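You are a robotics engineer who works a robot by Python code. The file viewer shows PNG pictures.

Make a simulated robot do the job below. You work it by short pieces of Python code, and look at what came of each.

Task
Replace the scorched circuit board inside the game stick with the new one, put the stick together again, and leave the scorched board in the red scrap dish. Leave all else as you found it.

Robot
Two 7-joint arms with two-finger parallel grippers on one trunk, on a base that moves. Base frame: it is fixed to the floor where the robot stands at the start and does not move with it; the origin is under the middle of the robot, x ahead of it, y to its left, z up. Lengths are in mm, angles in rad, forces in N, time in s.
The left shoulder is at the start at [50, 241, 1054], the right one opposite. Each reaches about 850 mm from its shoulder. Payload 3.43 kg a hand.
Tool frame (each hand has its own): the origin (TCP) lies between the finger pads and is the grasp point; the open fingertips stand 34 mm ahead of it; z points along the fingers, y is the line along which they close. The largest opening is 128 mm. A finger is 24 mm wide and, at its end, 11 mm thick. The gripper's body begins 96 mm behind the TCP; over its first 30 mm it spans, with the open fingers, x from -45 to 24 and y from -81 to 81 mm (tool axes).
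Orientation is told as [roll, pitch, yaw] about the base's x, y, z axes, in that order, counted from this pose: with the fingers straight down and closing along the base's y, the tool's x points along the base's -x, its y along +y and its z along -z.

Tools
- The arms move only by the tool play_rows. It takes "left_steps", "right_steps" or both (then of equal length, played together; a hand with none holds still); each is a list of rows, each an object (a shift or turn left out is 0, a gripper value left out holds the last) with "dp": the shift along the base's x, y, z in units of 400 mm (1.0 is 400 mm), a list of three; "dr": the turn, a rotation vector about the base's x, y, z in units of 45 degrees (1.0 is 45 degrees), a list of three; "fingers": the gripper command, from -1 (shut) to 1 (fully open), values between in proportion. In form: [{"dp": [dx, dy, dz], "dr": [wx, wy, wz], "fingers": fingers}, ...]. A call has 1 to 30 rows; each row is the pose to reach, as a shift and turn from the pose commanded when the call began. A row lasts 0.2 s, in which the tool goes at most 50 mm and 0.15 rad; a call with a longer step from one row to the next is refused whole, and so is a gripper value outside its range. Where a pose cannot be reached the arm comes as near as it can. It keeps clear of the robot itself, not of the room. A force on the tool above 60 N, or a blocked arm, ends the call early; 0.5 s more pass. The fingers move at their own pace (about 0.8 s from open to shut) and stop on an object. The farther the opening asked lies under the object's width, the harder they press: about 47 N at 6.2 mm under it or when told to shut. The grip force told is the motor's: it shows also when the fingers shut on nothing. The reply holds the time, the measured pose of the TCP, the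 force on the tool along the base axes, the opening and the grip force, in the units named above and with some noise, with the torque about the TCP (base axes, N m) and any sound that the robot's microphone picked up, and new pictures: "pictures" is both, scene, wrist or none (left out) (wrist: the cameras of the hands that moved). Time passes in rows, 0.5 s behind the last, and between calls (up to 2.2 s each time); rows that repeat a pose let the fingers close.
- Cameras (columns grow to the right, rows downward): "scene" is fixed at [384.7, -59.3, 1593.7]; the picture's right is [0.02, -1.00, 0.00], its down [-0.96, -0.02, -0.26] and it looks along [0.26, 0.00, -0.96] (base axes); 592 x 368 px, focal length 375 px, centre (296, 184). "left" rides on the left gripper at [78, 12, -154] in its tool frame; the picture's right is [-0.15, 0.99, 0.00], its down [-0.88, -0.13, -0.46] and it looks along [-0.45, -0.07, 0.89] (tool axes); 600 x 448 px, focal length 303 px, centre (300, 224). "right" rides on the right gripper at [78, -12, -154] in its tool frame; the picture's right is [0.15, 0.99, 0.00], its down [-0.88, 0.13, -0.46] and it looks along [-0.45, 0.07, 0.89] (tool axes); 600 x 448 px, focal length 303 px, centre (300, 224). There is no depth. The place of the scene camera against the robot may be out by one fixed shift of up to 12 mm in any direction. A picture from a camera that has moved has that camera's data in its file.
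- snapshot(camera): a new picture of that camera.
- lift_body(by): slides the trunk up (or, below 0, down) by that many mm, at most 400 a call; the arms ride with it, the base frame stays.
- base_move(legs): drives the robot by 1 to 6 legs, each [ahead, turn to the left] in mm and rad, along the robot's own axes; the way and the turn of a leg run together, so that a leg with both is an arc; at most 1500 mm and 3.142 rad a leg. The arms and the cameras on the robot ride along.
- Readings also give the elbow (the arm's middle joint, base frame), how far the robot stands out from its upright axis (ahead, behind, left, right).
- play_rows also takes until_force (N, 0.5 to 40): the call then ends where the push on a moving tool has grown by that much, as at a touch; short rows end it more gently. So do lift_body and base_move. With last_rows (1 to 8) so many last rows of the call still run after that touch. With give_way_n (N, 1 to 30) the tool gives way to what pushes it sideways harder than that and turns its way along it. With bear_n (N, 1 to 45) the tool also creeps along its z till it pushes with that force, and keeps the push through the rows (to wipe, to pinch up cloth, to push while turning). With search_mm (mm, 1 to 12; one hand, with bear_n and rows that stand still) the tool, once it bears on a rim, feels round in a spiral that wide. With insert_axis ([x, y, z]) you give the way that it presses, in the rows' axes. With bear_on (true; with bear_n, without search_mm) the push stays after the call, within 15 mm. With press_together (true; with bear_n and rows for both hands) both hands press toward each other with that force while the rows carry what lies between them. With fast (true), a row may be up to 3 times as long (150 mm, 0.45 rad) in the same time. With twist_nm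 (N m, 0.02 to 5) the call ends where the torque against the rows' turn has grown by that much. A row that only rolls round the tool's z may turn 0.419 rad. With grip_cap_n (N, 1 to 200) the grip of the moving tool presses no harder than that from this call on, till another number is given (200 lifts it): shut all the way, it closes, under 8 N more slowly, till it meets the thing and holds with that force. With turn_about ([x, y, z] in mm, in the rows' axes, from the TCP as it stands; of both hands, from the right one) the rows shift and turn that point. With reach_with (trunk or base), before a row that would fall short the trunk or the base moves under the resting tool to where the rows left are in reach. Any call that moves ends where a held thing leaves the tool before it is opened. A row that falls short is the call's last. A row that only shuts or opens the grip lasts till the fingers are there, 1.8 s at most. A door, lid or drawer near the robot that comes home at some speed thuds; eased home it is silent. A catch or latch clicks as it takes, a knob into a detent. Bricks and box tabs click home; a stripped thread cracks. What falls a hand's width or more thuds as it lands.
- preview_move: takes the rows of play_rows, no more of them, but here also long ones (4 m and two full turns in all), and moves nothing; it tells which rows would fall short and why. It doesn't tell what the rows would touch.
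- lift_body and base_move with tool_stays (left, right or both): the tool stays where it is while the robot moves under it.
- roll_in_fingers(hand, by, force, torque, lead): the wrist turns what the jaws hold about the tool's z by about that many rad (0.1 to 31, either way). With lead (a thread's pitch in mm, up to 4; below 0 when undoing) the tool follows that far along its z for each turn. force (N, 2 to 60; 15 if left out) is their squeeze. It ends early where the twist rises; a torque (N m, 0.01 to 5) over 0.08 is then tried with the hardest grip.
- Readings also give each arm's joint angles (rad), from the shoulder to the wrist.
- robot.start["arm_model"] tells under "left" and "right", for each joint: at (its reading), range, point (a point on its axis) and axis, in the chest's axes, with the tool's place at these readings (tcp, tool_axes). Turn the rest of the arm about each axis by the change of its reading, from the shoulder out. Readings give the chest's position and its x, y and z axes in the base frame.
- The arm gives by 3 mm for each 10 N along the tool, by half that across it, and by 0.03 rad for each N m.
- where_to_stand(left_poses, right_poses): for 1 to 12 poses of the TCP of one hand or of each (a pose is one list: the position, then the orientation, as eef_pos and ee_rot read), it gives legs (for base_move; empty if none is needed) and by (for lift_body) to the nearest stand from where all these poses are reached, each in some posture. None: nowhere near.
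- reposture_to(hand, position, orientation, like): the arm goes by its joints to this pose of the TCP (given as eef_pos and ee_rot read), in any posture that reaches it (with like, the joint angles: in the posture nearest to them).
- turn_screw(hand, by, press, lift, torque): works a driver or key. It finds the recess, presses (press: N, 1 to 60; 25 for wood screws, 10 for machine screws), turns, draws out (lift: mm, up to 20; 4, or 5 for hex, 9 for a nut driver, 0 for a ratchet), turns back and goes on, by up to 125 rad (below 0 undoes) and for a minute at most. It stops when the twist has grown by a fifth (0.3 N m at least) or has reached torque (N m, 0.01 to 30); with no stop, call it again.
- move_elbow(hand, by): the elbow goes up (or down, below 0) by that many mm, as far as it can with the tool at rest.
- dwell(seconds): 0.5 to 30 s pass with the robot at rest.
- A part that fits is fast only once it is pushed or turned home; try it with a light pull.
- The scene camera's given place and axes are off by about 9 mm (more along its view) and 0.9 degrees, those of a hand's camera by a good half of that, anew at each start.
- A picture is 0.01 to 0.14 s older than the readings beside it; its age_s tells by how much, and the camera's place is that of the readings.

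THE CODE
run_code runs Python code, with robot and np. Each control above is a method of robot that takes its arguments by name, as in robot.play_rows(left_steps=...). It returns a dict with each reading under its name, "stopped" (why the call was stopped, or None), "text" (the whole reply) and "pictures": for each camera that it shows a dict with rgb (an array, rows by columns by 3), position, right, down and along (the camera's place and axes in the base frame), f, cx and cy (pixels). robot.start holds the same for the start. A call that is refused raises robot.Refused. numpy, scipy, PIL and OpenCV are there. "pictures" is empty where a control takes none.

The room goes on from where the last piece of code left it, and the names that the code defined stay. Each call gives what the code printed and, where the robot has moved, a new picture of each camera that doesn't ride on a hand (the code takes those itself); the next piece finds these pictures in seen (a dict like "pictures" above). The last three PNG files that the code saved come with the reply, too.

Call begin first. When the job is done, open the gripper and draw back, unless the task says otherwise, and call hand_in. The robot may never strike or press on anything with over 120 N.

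Request:
begin()

```text
The code runs in /workdir/runs/start0.
time_s: 0.0
left_eef_pos: [408.6, 165.7, 937.1]
left_ee_rot: [0.0, 0.0, 0.001]
left_ft_force: [-0.7, 0.3, 0.8]
left_moment: [0.01, 0.01, 0.0]
left_gripper_width: 127.9
left_grip_force: 0.0
left_joint angles: [1.834, 0.737, -1.496, 1.909, -1.299, 1.74, -1.936]
left_elbow: [282.2, 433.7, 1119.7]
right_eef_pos: [311.4, -205.4, 976.7]
right_ee_rot: [0.001, 0.002, 0.001]
right_ft_force: [0.2, 0.1, -0.2]
right_moment: [-0.01, 0.0, -0.01]
right_gripper_width: 128.1
right_grip_force: 0.2
right_joint angles: [-0.361, 2.354, 0.805, 2.22, -0.82, 1.353, -2.119]
right_elbow: [143.9, -449.7, 1263.3]
trunk travel left (down, up): [-225.0, 176.0]
robot x, y, heading: [-2.3, -3.9, 0.001]
stands out: [453.0, 280.0, 495.0, 522.0]
chest position: [-0.4, 0.0, 1052.5]
chest axes: [[1.0, 0.0, 0.0], [0.0, 1.0, 0.0], [0.0, 0.0, 1.0]]
at 0 s; pictures: scene
```

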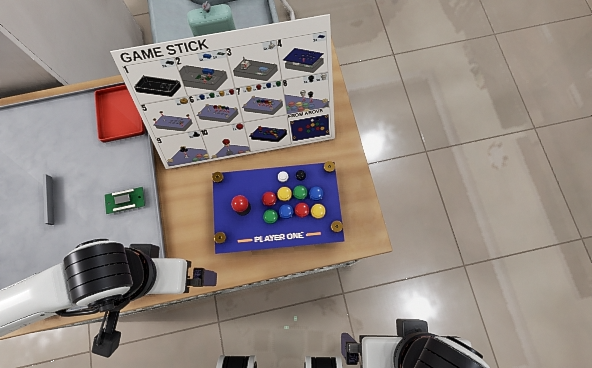

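```python
from PIL import Image
import json
print(robot.start.keys())
print(robot.start['arm_model'])
def save(p,name,s=1,box=None):
    im=Image.fromarray(np.asarray(p['rgb']).astype(np.uint8))
    if box: im=im.crop(box)
    im=im.resize((int(im.width*s),int(im.height*s)),Image.LANCZOS)
    im.save(name+'.png')
for c in ['scene','left','right']:
    r=robot.snapshot(camera=c)
    p=r['pictures'][c]
    print(c,{k:v for k,v in p.items() if k!='rgb'})
    save(p,c,2.5 if c=='scene' else 1.5)
print(r['text'])
```

```text
dict_keys(['stopped', 'text', 'time_s', 'left_eef_pos', 'left_ee_rot', 'left_ft_force', 'left_moment', 'left_gripper_width', 'left_grip_force', 'left_joint angles', 'left_elbow', 'right_eef_pos', 'right_ee_rot', 'right_ft_force', 'right_moment', 'right_gripper_width', 'right_grip_force', 'right_joint angles', 'right_elbow', 'trunk travel left (down, up)', 'robot x, y, heading', 'stands out', 'chest position', 'chest axes', 'pictures', 'arm_model'])
{'left': {'at': [1.83469, 0.73635, -1.4954, 1.90939, -1.2994, 1.74062, -1.93644], 'range': [[-1.15192, 2.96706], [-0.40143, 2.56563], [-2.56563, 2.56563], [0.03491, 2.51327], [-2.86234, 2.86234], [-2.00713, 2.00713], [-3.00197, 3.00197]], 'point': [[50.0, 176.7, 0.0], [50.0, 241.1, 0.0], [116.5, 303.6, 18.0], [284.3, 434.6, 64.9], [335.9, 354.0, 86.4], [408.0, 166.3, 120.9], [408.0, 166.3, 65.9]], 'axis': [[0.0, -1.0, 0.0], [-0.2609, 0.0, 0.9654], [-0.7153, -0.6716, -0.1933], [0.309, -0.0558, -0.9494], [-0.3537, 0.9199, -0.1691], [0.9334, 0.3589, 0.0003], [-0.0003, 0.0, 1.0]], 'slides': [False, False, False, False, False, False, False], 'tcp': [408.1, 166.3, -115.1], 'tool_axes': [[-1.0, -0.0015, -0.0003], [-0.0015, 1.0, 0.0], [0.0003, 0.0, -1.0]]}, 'right': {'at': [-0.36163, 2.3548, 0.80442, 2.22041, -0.8203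, 1.35315, -2.11848], 'range': [[-1.15192, 2.96706], [-0.40143, 2.56563], [-2.56563, 2.56563], [0.03491, 2.51327], [-2.86234, 2.86234], [-2.00713, 2.00713], [-3.00197, 3.00197]], 'point': [[50.0, -176.8, 0.0], [50.0, -241.2, 0.0], [73.2, -307.0, 61.4], [144.0, -450.5, 209.4], [206.9, -375.6, 202.1], [310.8, -205.6, 158.2], [310.8, -205.6, 103.2]], 'axis': [[0.0, -1.0, 0.0], [-0.9353, 0.0, 0.3538], [0.2498, -0.7081, 0.6604], [-0.5, 0.4897, 0.7142], [0.5092, 0.8334, -0.2149], [-0.8533, 0.5214, -0.0001], [0.0006, 0.0008, -1.0]], 'slides': [False, False, False, False, False, False, False], 'tcp': [310.9, -205.4, -77.8], 'tool_axes': [[-1.0, 0.0007, -0.0006], [0.0007, 1.0, 0.0008], [0.0006, 0.0008, -1.0]]}}
scene {'position': array([ 384.7,  -59.3, 1593.7]), 'right': array([ 0.0179, -0.9998,  0.    ]), 'down': array([-0.9646, -0.0172, -0.2631]), 'along': array([ 0.263 ,  0.0047, -0.9648]), 'f': 374.8, 'cx': 296.0, 'cy': 184.0, 'age_s': 0.104}
left {'position': array([ 329.7,  176.2, 1092. ]), 'right': array([1.448e-01, 9.894e-01, 6.000e-04]), 'down': array([ 0.8808, -0.1292,  0.4554]), 'along': array([ 0.4507, -0.0654, -0.8902]), 'f': 303.4, 'cx': 300.0, 'cy': 224.0, 'age_s': 0.107}
right {'position': array([ 234.2, -216.2, 1130.5]), 'right': array([-1.449e-01,  9.894e-01, -1.000e-04]), 'down': array([0.8805, 0.129 , 0.4561]), 'along': array([ 0.4512,  0.066 , -0.89  ]), 'f': 303.4, 'cx': 300.0, 'cy': 224.0, 'age_s': 0.1}
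taken
at 0 s; pictures: scene.png, left.png, right.png
```

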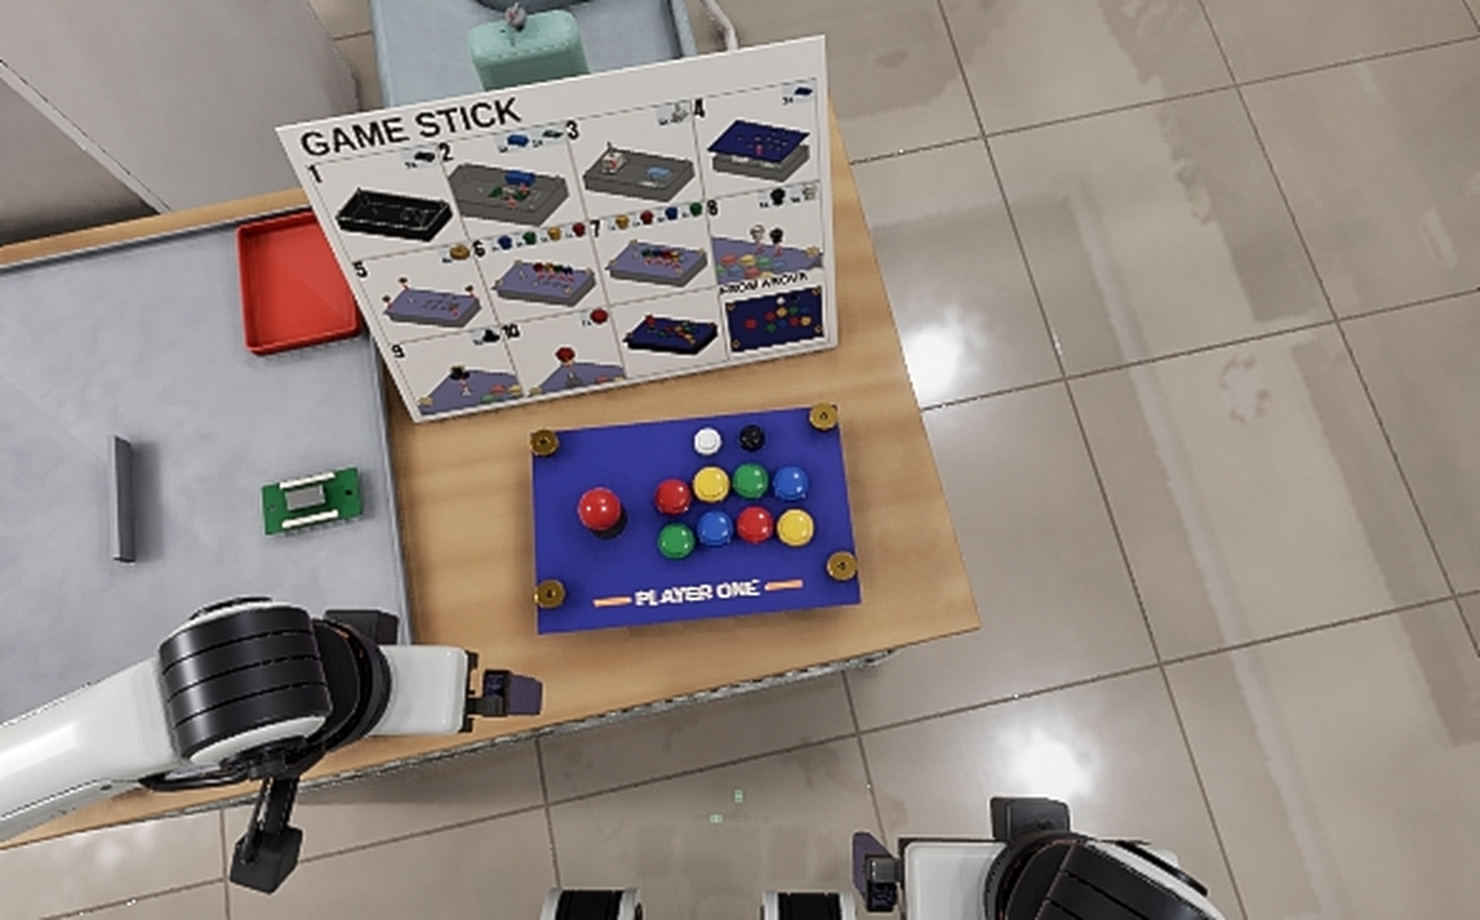

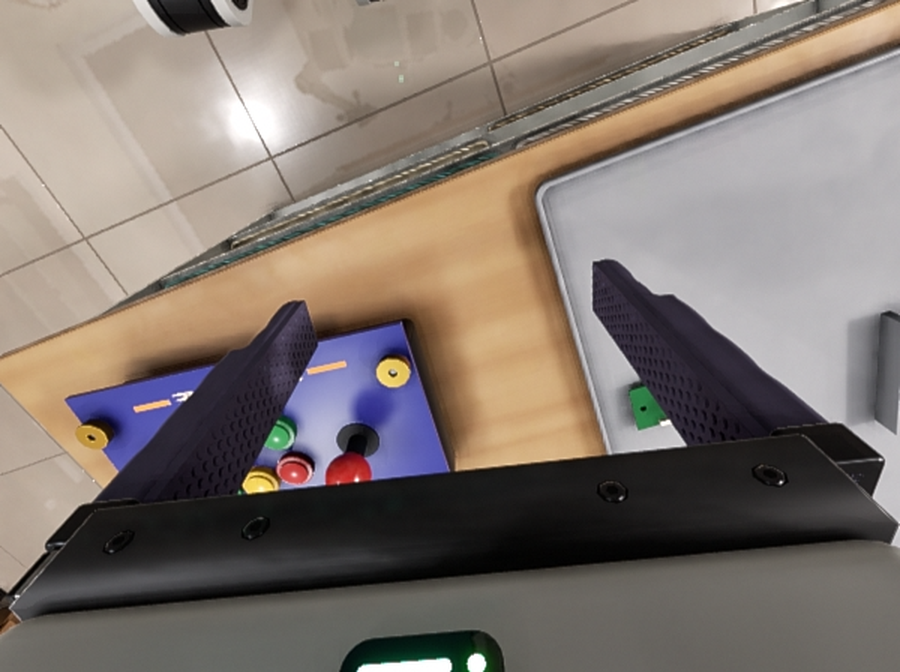

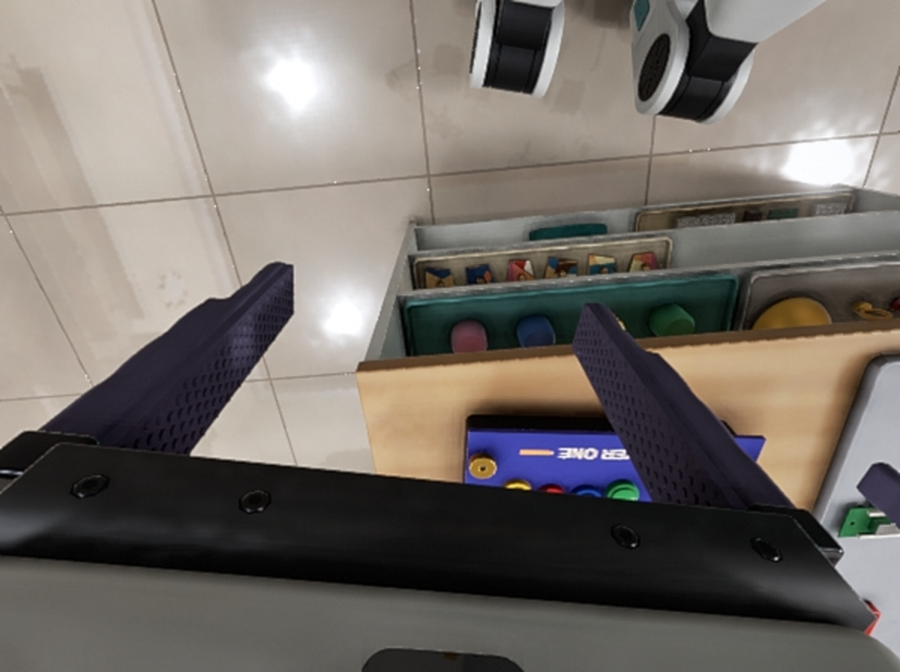

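```python
from scipy.spatial.transform import Rotation as Rot
import cv2
np.set_printoptions(precision=2,suppress=True,linewidth=150)
R0=np.diag([-1.,1,-1])
def Rof(rpy): return Rot.from_euler('xyz',rpy).as_matrix()@R0
def rpyof(R): return Rot.from_matrix(R@R0.T).as_euler('xyz')
def ray(p,u,v):
    d=np.array(p['along'])+np.array(p['right'])*(u-p['cx'])/p['f']+np.array(p['down'])*(v-p['cy'])/p['f']
    return np.array(p['position'],float),d/np.linalg.norm(d)
def onz(p,u,v,z):
    o,d=ray(p,u,v); return o+d*(z-o[2])/d[2]
def proj(p,X):
    d=np.asarray(X,float)-p['position']; z=d@p['along']
    return np.stack([p['cx']+p['f']*(d@p['right'])/z,p['cy']+p['f']*(d@p['down'])/z],-1)
def tri(*obs):
    A=np.zeros((3,3));b=np.zeros(3);rs=[]
    for p,u,v in obs:
        o,d=ray(p,u,v);M=np.eye(3)-np.outer(d,d);A+=M;b+=M@o;rs.append((o,M))
    X=np.linalg.solve(A,b)
    return X,np.array([np.linalg.norm(M@(X-o)) for o,M in rs])
def snap(c): return robot.snapshot(camera=c)['pictures'][c]
S0=snap('scene');L0=snap('left');Rr0=snap('right')
print('nut FL',tri((S0,549/2.5,594/2.5),(L0,393/1.5,372/1.5)))
print('nut FR',tri((S0,842/2.5,566/2.5),(L0,92/1.5,436/1.5),(Rr0,483/1.5,467/1.5)))
print('corner FL',tri((S0,538/2.5,633/2.5),(L0,404/1.5,321/1.5),(Rr0,765/1.5,437/1.5)))
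print('corner FR',tri((S0,860/2.5,602/2.5),(L0,66/1.5,398/1.5),(Rr0,467/1.5,431/1.5)))
print('table corner',tri((S0,980/2.5,627/2.5),(Rr0,358/1.5,371/1.5)))
print('ball',tri((S0,599/2.5,508/2.5),(L0,348/1.5,472/1.5)))
print('board hole',tri((S0,352/2.5,493/2.5),(L0,643/1.5,408/1.5)))
save(S0,'a',6,(100,5,345,175))
save(S0,'b',6,(195,150,360,265))
```

```text
nut FL (array([484.51, 106.57, 817.34]), array([8.33, 8.33]))
nut FR (array([ 516.15, -140.86,  812.1 ]), array([9.1 , 6.7 , 7.51]))
corner FL (array([458.77, 116.22, 795.9 ]), array([11.13,  8.31,  7.1 ]))
corner FR (array([ 488.4 , -158.64,  797.12]), array([9.22, 6.25, 8.64]))
table corner (array([ 462.48, -266.75,  773.83]), array([1.23, 1.23]))
ball (array([551.08,  64.07, 841.21]), array([6.08, 6.08]))
board hole (array([568.49, 292.84, 789.39]), array([6.34, 6.34]))
at 0 s; pictures: a.png, b.png
```

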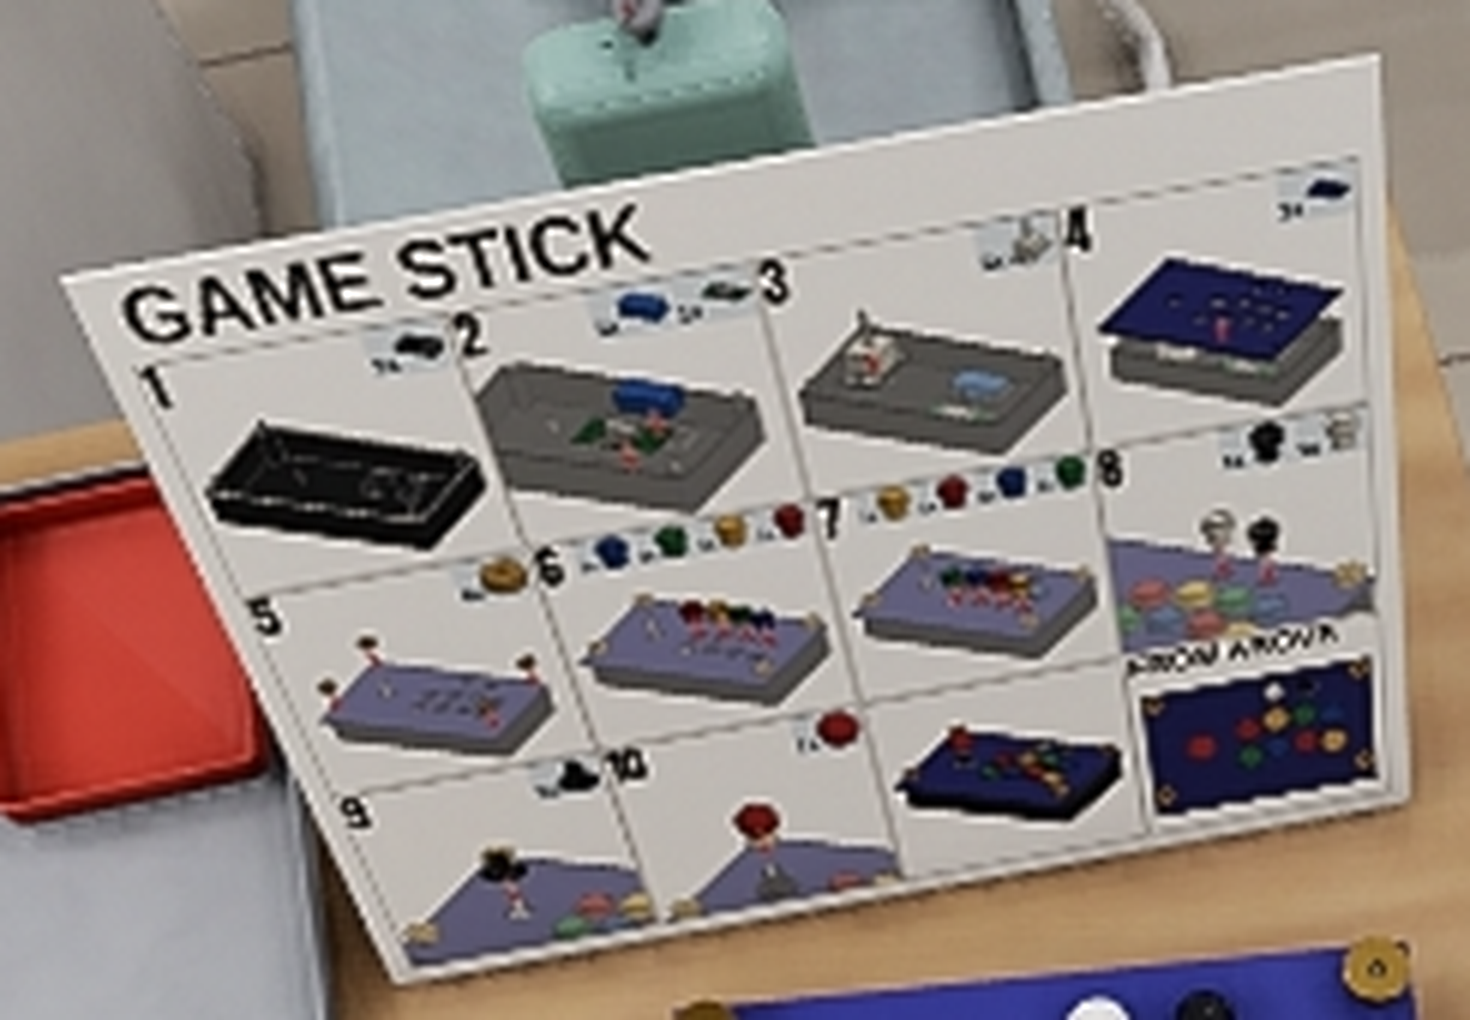

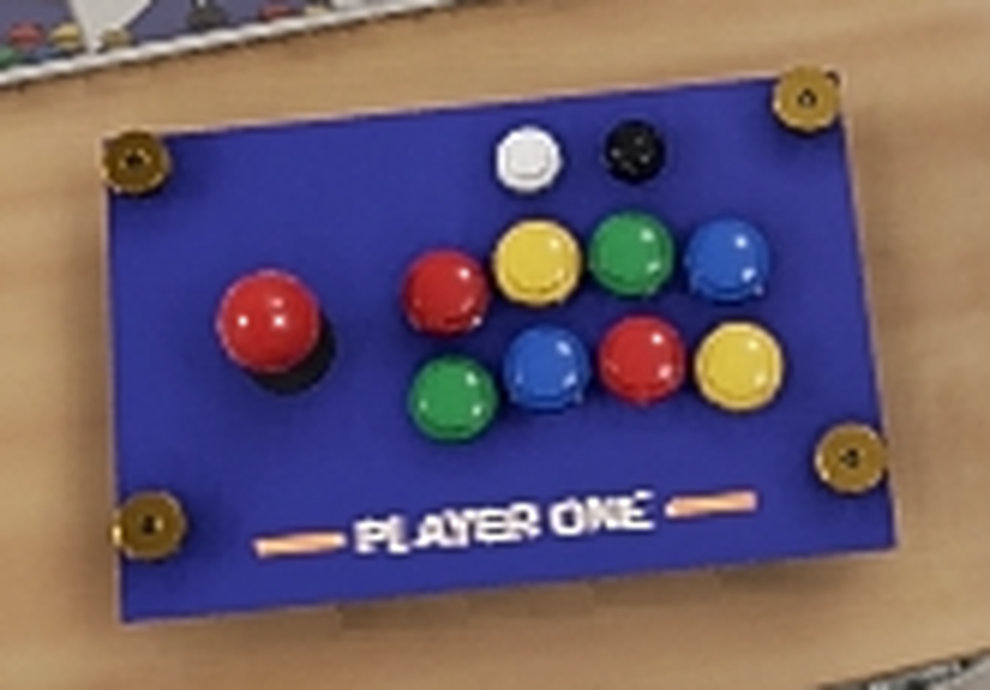

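```python
for nm,(u,v) in dict(bl=(416,422),br=(837,347)).items(): print(nm,onz(S0,u/2.5,v/2.5,765))
for z in (900,950,1000):
    print(z,onz(S0,275/2.5,127/2.5,z),onz(S0,826/2.5,36/2.5,z))
state={'r':robot.start}
def rd():
    return state['r']
def upd(r):
    if 'left_eef_pos' in r or 'right_eef_pos' in r:
        d=dict(state['r']); d.update(r); state['r']=d
    return r
def pose(h):
    r=rd(); return np.array(r[h+'_eef_pos'],float),Rof(r[h+'_ee_rot'])
def brief(r,h):
    r=rd()
    print(h,'pos',r[h+'_eef_pos'],'rot',r[h+'_ee_rot'],'F',r[h+'_ft_force'],'M',r[h+'_moment'],'w',r[h+'_gripper_width'],'g',r[h+'_grip_force'],'stop',r['stopped'],'t',r['time_s'])
def fing(w): return float(np.clip(w/64.-1,-1,1))
def mkrows(dp,rv,step=30,astep=0.12,w=None,hold=0,n=None):
    dp=np.asarray(dp,float);rv=np.asarray(rv,float)
    if n is None: n=int(max(1,np.ceil(np.linalg.norm(dp)/step),np.ceil(np.linalg.norm(rv)/astep)))
    rows=[]
    for i in list(range(1,n+1))+[n]*hold:
        row={'dp':list(dp*i/n/400),'dr':list(rv*i/n/(np.pi/4))}
        if w is not None: row['fingers']=fing(w)
        rows.append(row)
    return rows
def play(h,rows,quiet=False,**kw):
    r=robot.play_rows(**{h+'_steps':rows},**kw); upd(r)
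    if not quiet: brief(r,h)
    return r
def delta(h,pos=None,rpy=None,R=None):
    p,Rc=pose(h)
    dp=np.zeros(3) if pos is None else np.asarray(pos,float)-p
    if rpy is not None: R=Rof(rpy)
    rv=np.zeros(3) if R is None else Rot.from_matrix(R@Rc.T).as_rotvec()
    return dp,rv
def goto(h,pos=None,rpy=None,R=None,step=30,astep=0.12,w=None,hold=0,quiet=False,**kw):
    dp,rv=delta(h,pos,rpy,R)
    n=int(max(1,np.ceil(np.linalg.norm(dp)/step),np.ceil(np.linalg.norm(rv)/astep)))
    k=int(np.ceil(n/(30-hold)))
    for j in range(k):
        r=play(h,mkrows(dp/k,rv/k,step,astep,w,hold if j==k-1 else 0),quiet=quiet or j<k-1,**kw)
        if r['stopped']: print('STOPPED',r['stopped']); break
    return r
def prev(h,pos=None,rpy=None,R=None):
    dp,rv=delta(h,pos,rpy,R)
    rows=mkrows(dp,rv,n=min(30,int(max(1,np.ceil(np.linalg.norm(dp)/40),np.ceil(np.linalg.norm(rv)/.14)))))
    r=robot.preview_move(**{h+'_steps':rows}); print(r['text']); return r
prev('right',[480,-120,1050],[0,-0.5,0.15])
```

```text
bl [641.73 245.66 765.  ]
br [ 723.24 -145.21  765.  ]
900 [859.95 344.34 900.  ] [ 959.79 -124.33  900.  ]
950 [825.7  315.25 950.  ] [ 918.33 -119.64  950.  ]
1000 [ 791.44  286.15 1000.  ] [ 876.88 -114.95 1000.  ]
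every row is in reach
at 0 s; pictures: scene
```

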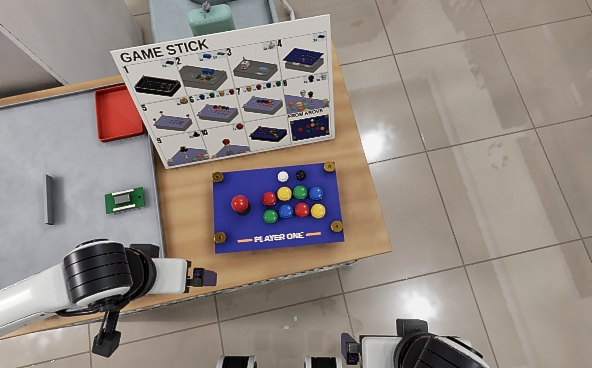

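```python
r=goto('left',[400,330,1020],[0,0,0])
r=goto('right',[450,-150,1060],[0,-0.4,0.1])
r=goto('right',[640,-10,1010],[0,-0.75,0.14],hold=2)
P=snap('right')
def saverot(p,name,s=2,box=None):
    im=Image.fromarray(np.asarray(p['rgb']).astype(np.uint8))
    if box: im=im.crop(box)
    im=im.resize((int(im.width*s),int(im.height*s)),Image.LANCZOS).rotate(180)
    im.save(name+'.png')
saverot(P,'a',2.5)
```

```text
left pos [398.1, 331.0, 1022.2] rot [-0.003, -0.002, -0.002] F [0.3, -0.3, -0.1] M [0.02, 0.0, -0.02] w 127.9 g 0.1 stop None t 1.9
right pos [449.9, -149.0, 1057.4] rot [-0.004, -0.401, 0.104] F [-1.2, -0.2, 0.5] M [-0.02, -0.01, -0.01] w 128.1 g 0.1 stop None t 3.6
right pos [508.6, -110.4, 1045.1] rot [0.003, -0.512, 0.107] F [-0.4, 1.0, -0.2] M [0.02, 0.0, 0.01] w 128.1 g 0.1 stop None t 4.6
at 5 s; pictures: scene, a.png
```

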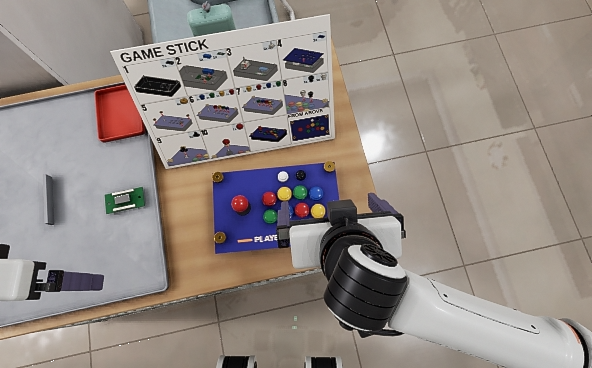

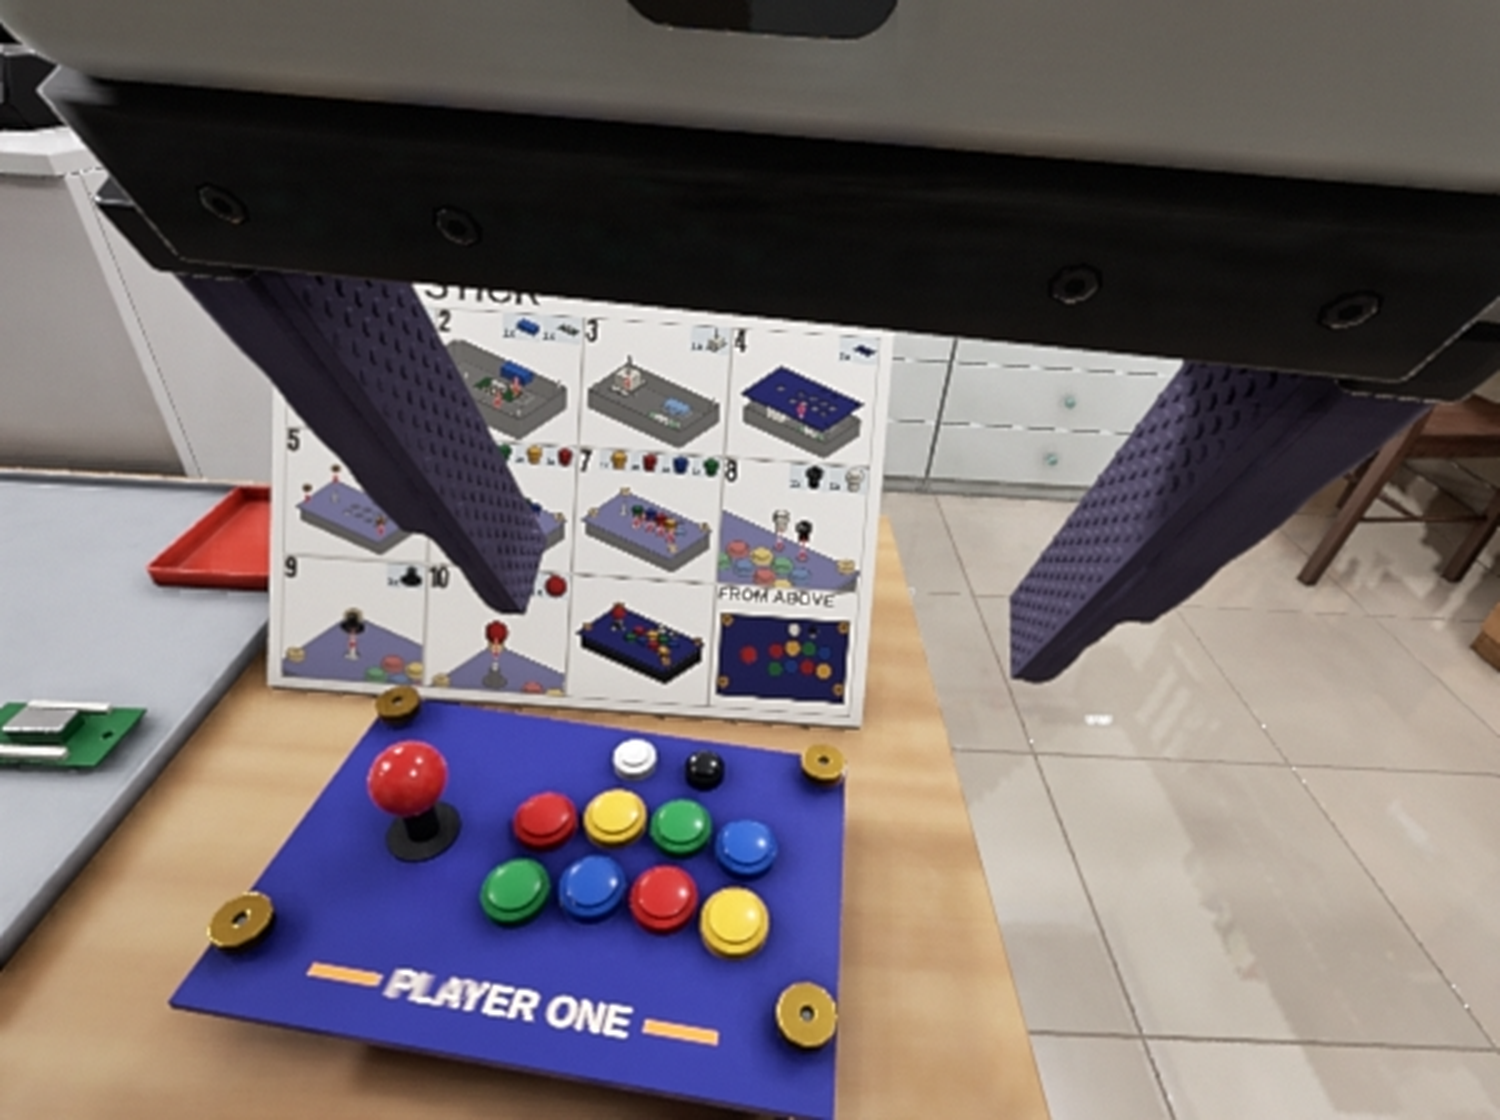

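```python
print(r['text']); print(r.keys())
```

```text
time_s: 4.6
left_eef_pos: [399.2, 330.1, 1021.5]
left_ee_rot: [-0.001, 0.0, 0.002]
left_ft_force: [0.1, -0.9, 1.0]
left_moment: [-0.01, -0.01, -0.01]
left_gripper_width: 127.9
left_grip_force: 0.0
left_joint angles: [2.117, 1.093, -1.593, 1.785, -1.21, 1.962, -2.379]
left_elbow: [187.4, 506.4, 1136.4]
right_eef_pos: [508.6, -110.4, 1045.1]
right_ee_rot: [0.003, -0.512, 0.107]
right_ft_force: [-0.4, 1.0, -0.2]
right_moment: [0.02, 0.0, 0.01]
right_gripper_width: 128.1
right_grip_force: 0.1
right_joint angles: [-1.072, 2.56, 1.597, 1.785, -1.552, 1.541, -2.032]
right_elbow: [289.8, -393.7, 1183.0]
right hand out of reach, approached as far as the arm can: row 3 (row 3: joint 2 at its end (1 is at the shoulder); short by 6.0 mm and 0.0 rad)
right joints allow a turn about the tool's z of: [4.887, -0.873]
trunk travel left (down, up): [-225.0, 176.0]
robot x, y, heading: [-2.3, -3.9, 0.001]
stands out: [542.0, 280.0, 570.0, 453.0]
chest position: [-0.9, -0.5, 1053.6]
chest axes: [[1.0, -0.0001, 0.0004], [0.0001, 1.0, 0.0], [-0.0004, 0.0, 1.0]]
dict_keys(['stopped', 'text', 'time_s', 'left_eef_pos', 'left_ee_rot', 'left_ft_force', 'left_moment', 'left_gripper_width', 'left_grip_force', 'left_joint angles', 'left_elbow', 'right_eef_pos', 'right_ee_rot', 'right_ft_force', 'right_moment', 'right_gripper_width', 'right_grip_force', 'right_joint angles', 'right_elbow', 'right hand out of reach, approached as far as the arm can', "right joints allow a turn about the tool's z of", 'trunk travel left (down, up)', 'robot x, y, heading', 'stands out', 'chest position', 'chest axes', 'pictures'])
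at 5 s; pictures: none, as the robot has not moved
```

```python
STD=set(robot.start.keys())
def brief(r,h):
    q=rd()
    print(h,'pos',q[h+'_eef_pos'],'rot',q[h+'_ee_rot'],'F',q[h+'_ft_force'],'M',q[h+'_moment'],'w',q[h+'_gripper_width'],'g',q[h+'_grip_force'],'stop',r['stopped'],'t',q['time_s'])
    for line in r['text'].split('\n'):
        k=line.split(':')[0]
        if k not in STD and 'joints allow' not in k: print('   >>',line)
AM=robot.start['arm_model']
def fk(h,q,full=False):
    m=AM[h];T=np.eye(4);pts=[]
    for i in range(7):
        a=np.array(m['axis'][i]);a/=np.linalg.norm(a);p=np.array(m['point'][i])
        pts.append(T[:3,:3]@p+T[:3,3])
        Ri=Rot.from_rotvec(a*(q[i]-m['at'][i])).as_matrix()
        Ti=np.eye(4);Ti[:3,:3]=Ri;Ti[:3,3]=p-Ri@p
        T=T@Ti
    pos=T[:3,:3]@np.array(m['tcp'])+T[:3,3];R=T[:3,:3]@np.array(m['tool_axes']).T
    c=np.array(rd()['chest position']);A=np.array(rd()['chest axes']).T
    if full: return c+A@pos,A@R,[c+A@p for p in pts]
    return c+A@pos,A@R
from scipy.optimize import least_squares
def ik(h,pos,R,q0,wq=0.5):
    rg=np.array(AM[h]['range'])
    def f(q):
        p,Rq=fk(h,q)
        return np.r_[p-pos,200*Rot.from_matrix(Rq@R.T).as_rotvec(),wq*(q-q0)]
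    s=least_squares(f,np.clip(q0,rg[:,0]+.03,rg[:,1]-.03),bounds=(rg[:,0]+.02,rg[:,1]-.02))
    return s.x,np.linalg.norm(s.fun[:6])
for h in ('left','right'): print(fk(h,rd()[h+'_joint angles'])[0],pose(h)[0])
for j7 in (-1,0,1,2):
    q,e=ik('right',np.array([520,-110,1040]),Rof([0,-.5,.1]),np.array([1.83,.74,1.5,1.9,1.3,1.74,j7]));print(q,e,fk('right',q,True)[2][3])
    q,e=ik('right',np.array([520,-110,1040]),Rof([0,-.5,.1]),np.array([1.83,.74,-1.5,1.9,-1.3,1.74,j7]));print(q,e,fk('right',q,True)[2][3])
```

```text
[ 398.2   330.84 1021.6 ] [ 399.2  330.1 1021.5]
[ 507.5  -109.3  1044.67] [ 508.6 -110.4 1045.1]
[ 2.49 -0.38  2.55  1.17  0.97  1.48  2.61] 106.30014836663793 [ 239.33 -136.74 1275.61]
[ 1.99  0.56 -1.48  1.74 -1.61  1.59 -2.06] 0.0018781893369308456 [ 297.48 -389.55 1167.33]
[ 2.49 -0.38  2.55  1.17  0.97  1.48  2.61] 106.30014786255671 [ 239.33 -136.74 1275.6 ]
[ 2.    0.56 -1.49  1.74 -1.6   1.58 -2.06] 0.0036444487524049554 [ 296.82 -389.66 1168.6 ]
[ 2.49 -0.38  2.55  1.17  0.97  1.48  2.61] 106.30014728168248 [ 239.34 -136.74 1275.6 ]
[ 2.    0.56 -1.49  1.74 -1.6   1.58 -2.06] 0.005431337004394468 [ 296.3  -389.74 1169.62]
[ 2.49 -0.38  2.55  1.17  0.97  1.48  2.61] 106.30014697694159 [ 239.34 -136.74 1275.6 ]
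[ 2.58  0.39 -2.55  1.47 -0.35  0.95  2.98] 113.2198245542086 [ 217.12 -348.49 1292.05]
at 5 s; pictures: none, as the robot has not moved
```

```python
r=goto('right',[380,-280,1060],[0,-0.2,0.1])
q,e=ik('right',np.array([400,-280,1060]),Rof([0,-.2,.1]),np.array([2,.7,-1.5,1.9,-1.3,1.74,-2]));print(q,e)
try:
    r=upd(robot.reposture_to(hand='right',position=[400,-280,1060],orientation=[0,-.2,.1],like=list(q)));brief(r,'right');print(r['right_joint angles'],r['right_elbow'])
except robot.Refused as e: print('refused',e)
```

```text
right pos [380.5, -278.1, 1059.9] rot [0.002, -0.201, 0.102] F [0.1, -0.3, -0.2] M [-0.02, -0.01, 0.01] w 128.1 g 0.0 stop None t 6.7
[ 2.1   1.04 -1.41  1.9  -1.23  1.92 -2.3 ] 0.0006629743835183582
right pos [400.5, -279.3, 1059.5] rot [0.004, -0.194, 0.102] F [-0.8, -0.2, 0.3] M [-0.01, -0.02, 0.0] w 128.1 g 0.1 stop None t 12.4
[2.1, 1.037, -1.407, 1.897, -1.232, 1.916, -2.3] [199.3, -502.0, 1146.1]
at 12 s; pictures: scene
```

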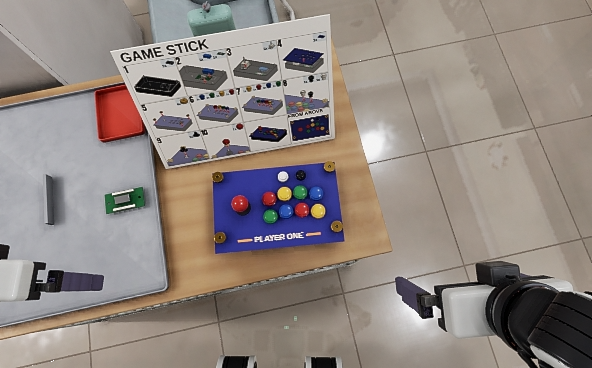

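```python
r=goto('right',[640,20,1020],[0,-0.75,0.14],hold=2)
P1=snap('right');saverot(P1,'a',2.5)
```

```text
right pos [640.0, 17.2, 1020.6] rot [-0.008, -0.756, 0.139] F [-0.1, -0.3, -0.5] M [0.0, 0.02, -0.02] w 128.1 g 0.1 stop None t 15.7
   >> left_mean force: [0.54, -0.04, -0.1]
   >> right_mean force: [0.21, 0.17, 0.28]
at 16 s; pictures: scene, a.png
```

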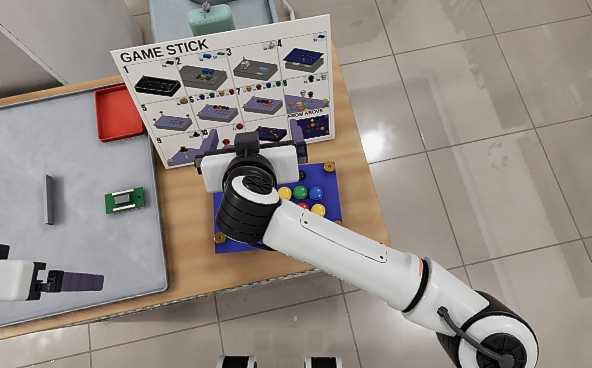

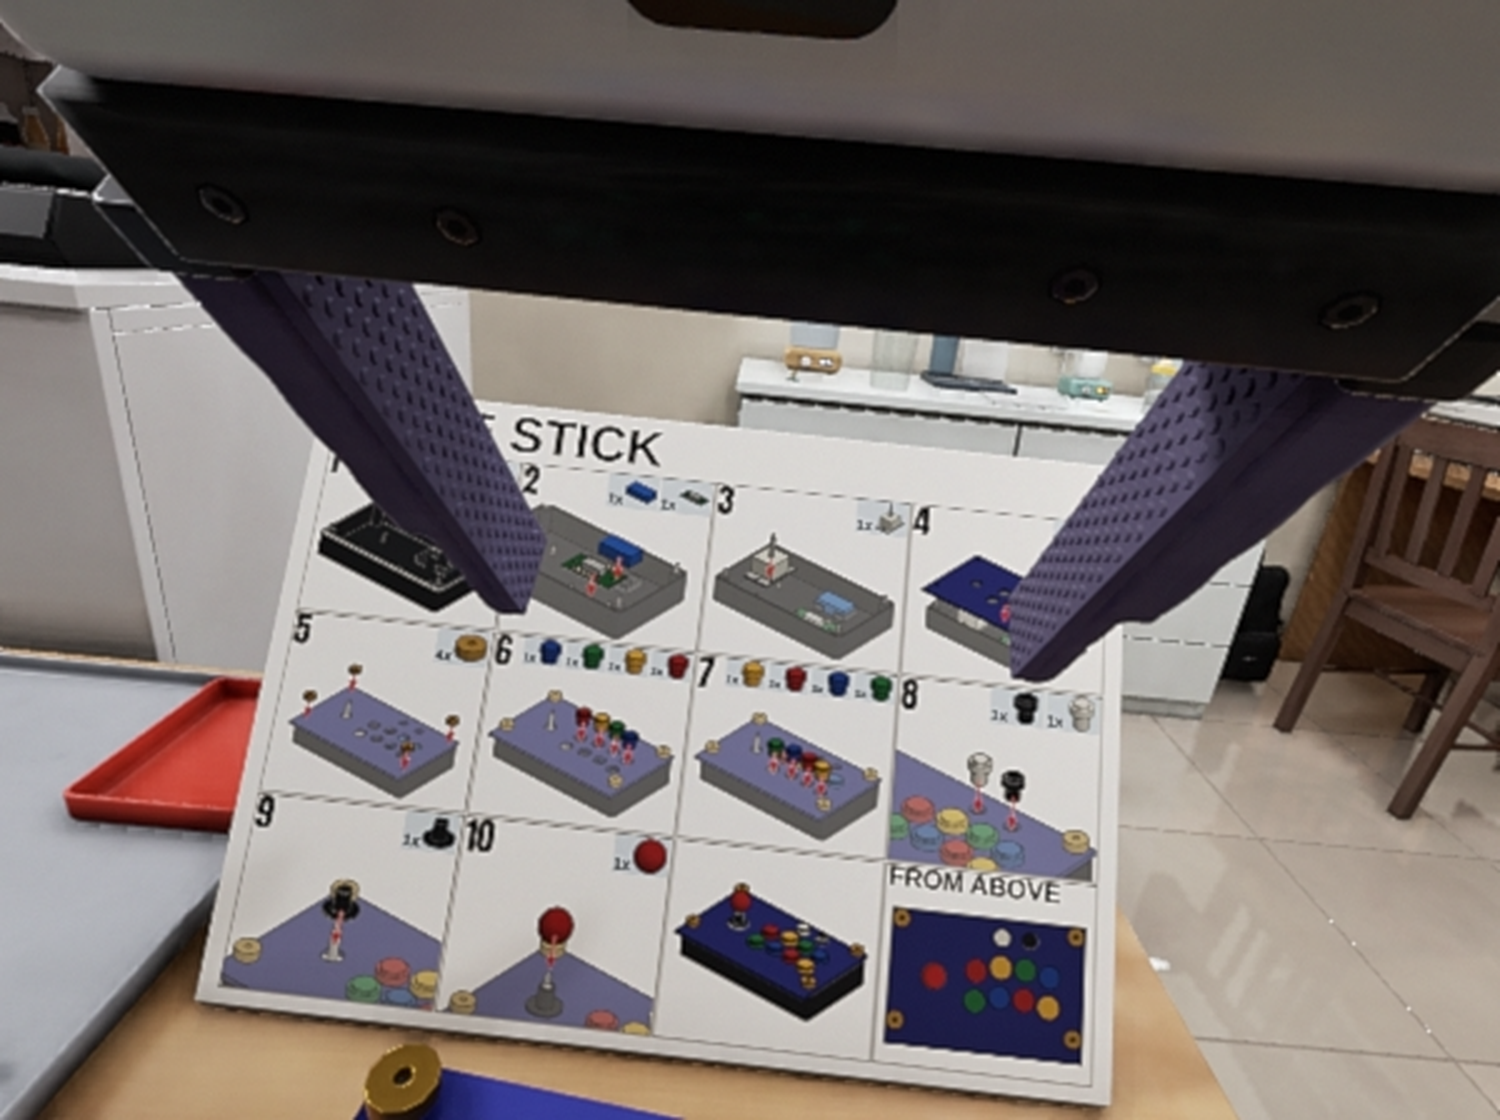

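```python
r=goto('right',[690,130,1045],[0,-0.75,0.14],hold=2)
P2=snap('right');saverot(P2,'a',4.5,(130,20,470,290))
r=goto('right',[725,-10,1045],[0,-0.75,0.14],hold=2)
P3=snap('right');saverot(P3,'b',4.5,(130,20,470,290))
```

```text
right pos [680.8, 108.9, 1038.5] rot [0.005, -0.751, 0.138] F [-0.7, 0.3, 0.0] M [-0.01, 0.02, 0.0] w 128.1 g 0.0 stop None t 16.9
   >> right hand out of reach, approached as far as the arm can: row 5 (row 5: the arm would meet the robot's body; short by 25.0 mm and 0.0 rad)
right pos [723.5, -8.8, 1047.0] rot [0.005, -0.753, 0.136] F [0.2, -0.3, 0.0] M [0.01, -0.04, 0.0] w 128.1 g 0.0 stop None t 18.5
   >> left_mean force: [-0.26, -0.11, -0.18]
   >> right_mean force: [-0.2, -0.06, -0.17]
at 18 s; pictures: scene, a.png, b.png
```

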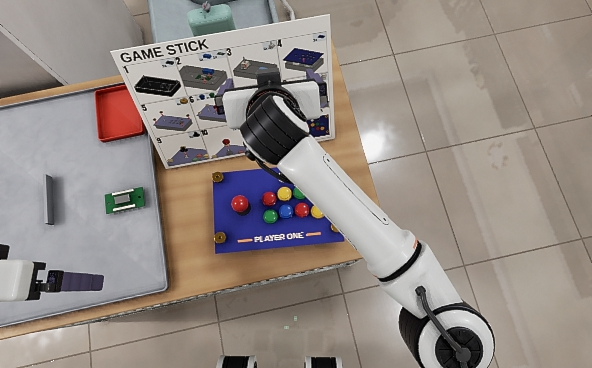

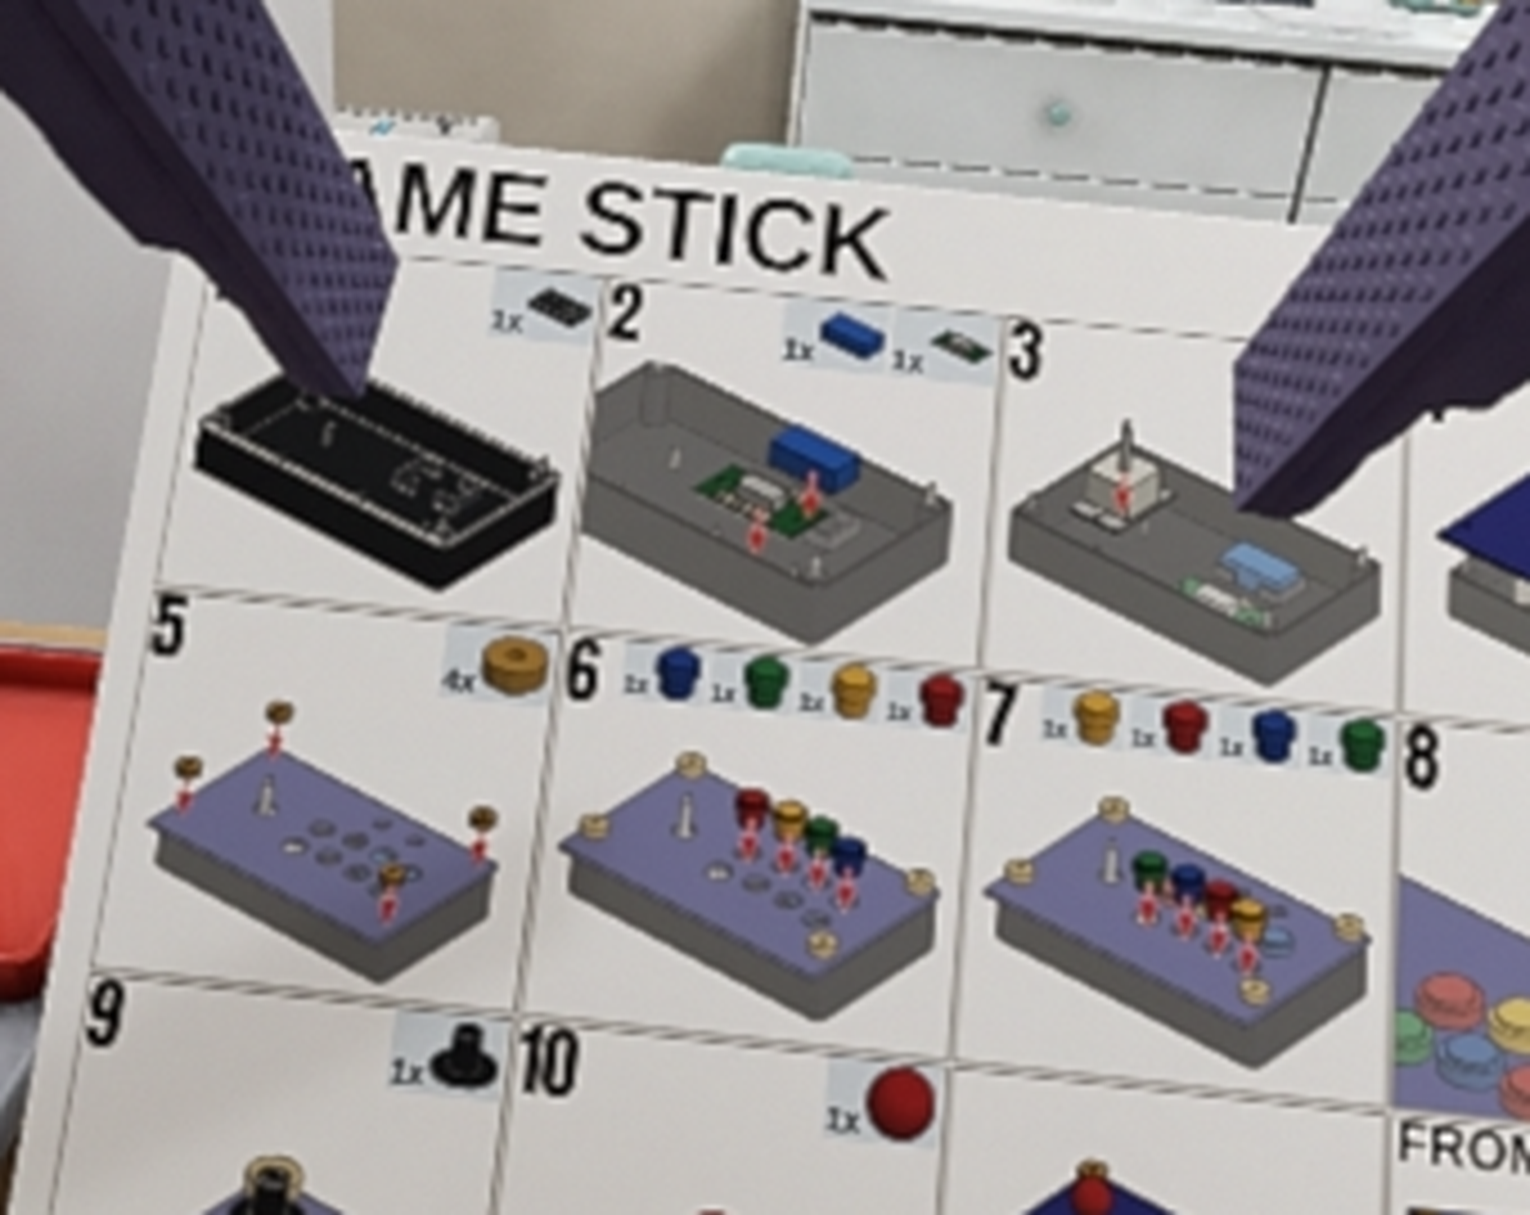

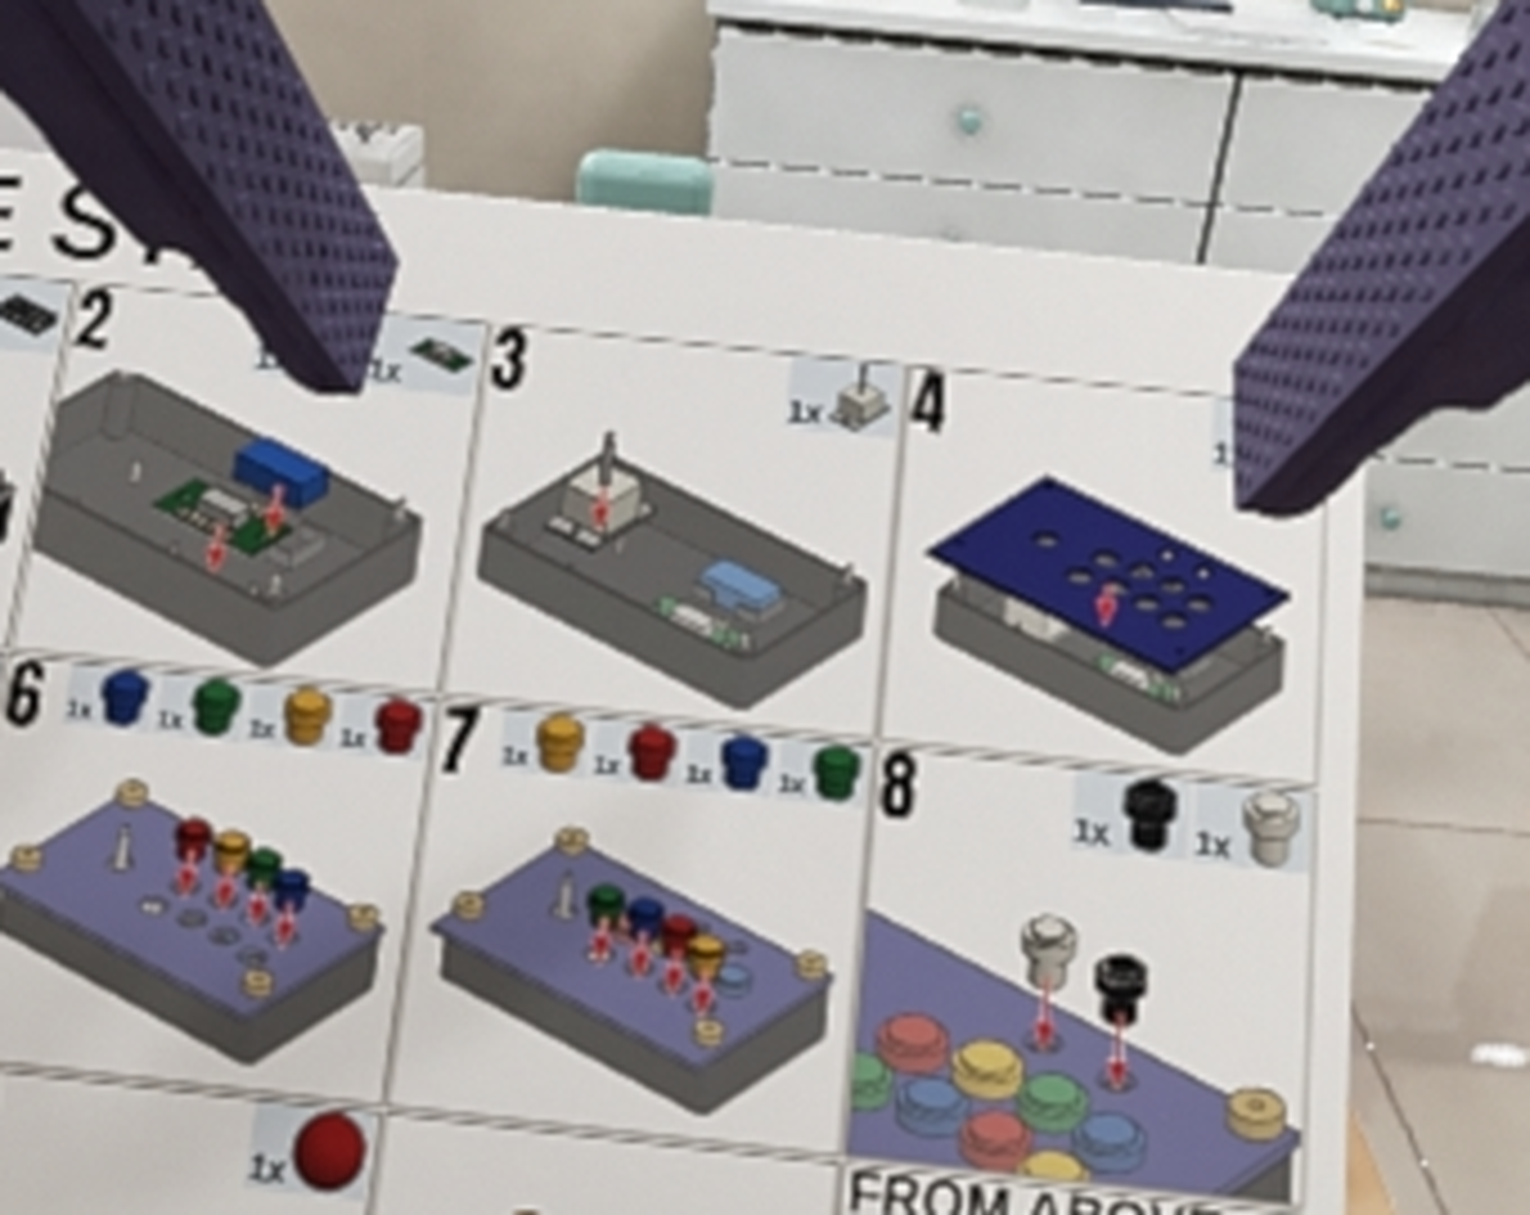

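```python
r=goto('right',[500,-150,1040],[0,-0.3,0.14],hold=2)
r=goto('left',[520,430,1060],[0,-0.2,0.1],hold=2)
P4=snap('left');saverot(P4,'a',2.5)
r=goto('left',[480,650,1060],[0,-0.2,0.3],hold=2)
P5=snap('left');saverot(P5,'b',2.5)
```

```text
right pos [501.0, -150.0, 1040.0] rot [-0.006, -0.299, 0.146] F [-0.1, -0.5, 0.5] M [0.02, 0.01, -0.03] w 128.1 g 0.1 stop None t 20.8
   >> left_mean force: [0.1, -0.11, -0.01]
   >> right_mean force: [-0.67, -0.08, -0.01]
left pos [520.4, 430.2, 1061.0] rot [0.002, -0.197, 0.095] F [-0.1, -0.2, 0.0] M [-0.03, -0.02, 0.02] w 127.9 g 0.1 stop None t 22.5
   >> left_mean force: [0.38, 0.48, 0.36]
   >> right_mean force: [0.15, -0.22, -0.39]
left pos [496.5, 552.9, 1059.4] rot [0.0, -0.206, 0.217] F [0.4, -0.3, -0.4] M [0.03, 0.0, -0.01] w 127.9 g 0.0 stop None t 23.9
   >> left hand out of reach, approached as far as the arm can: row 5 (row 5: joint 7 at its end (1 is at the shoulder); short by 12.0 mm and 0.0 rad)
at 24 s; pictures: scene, a.png, b.png
```

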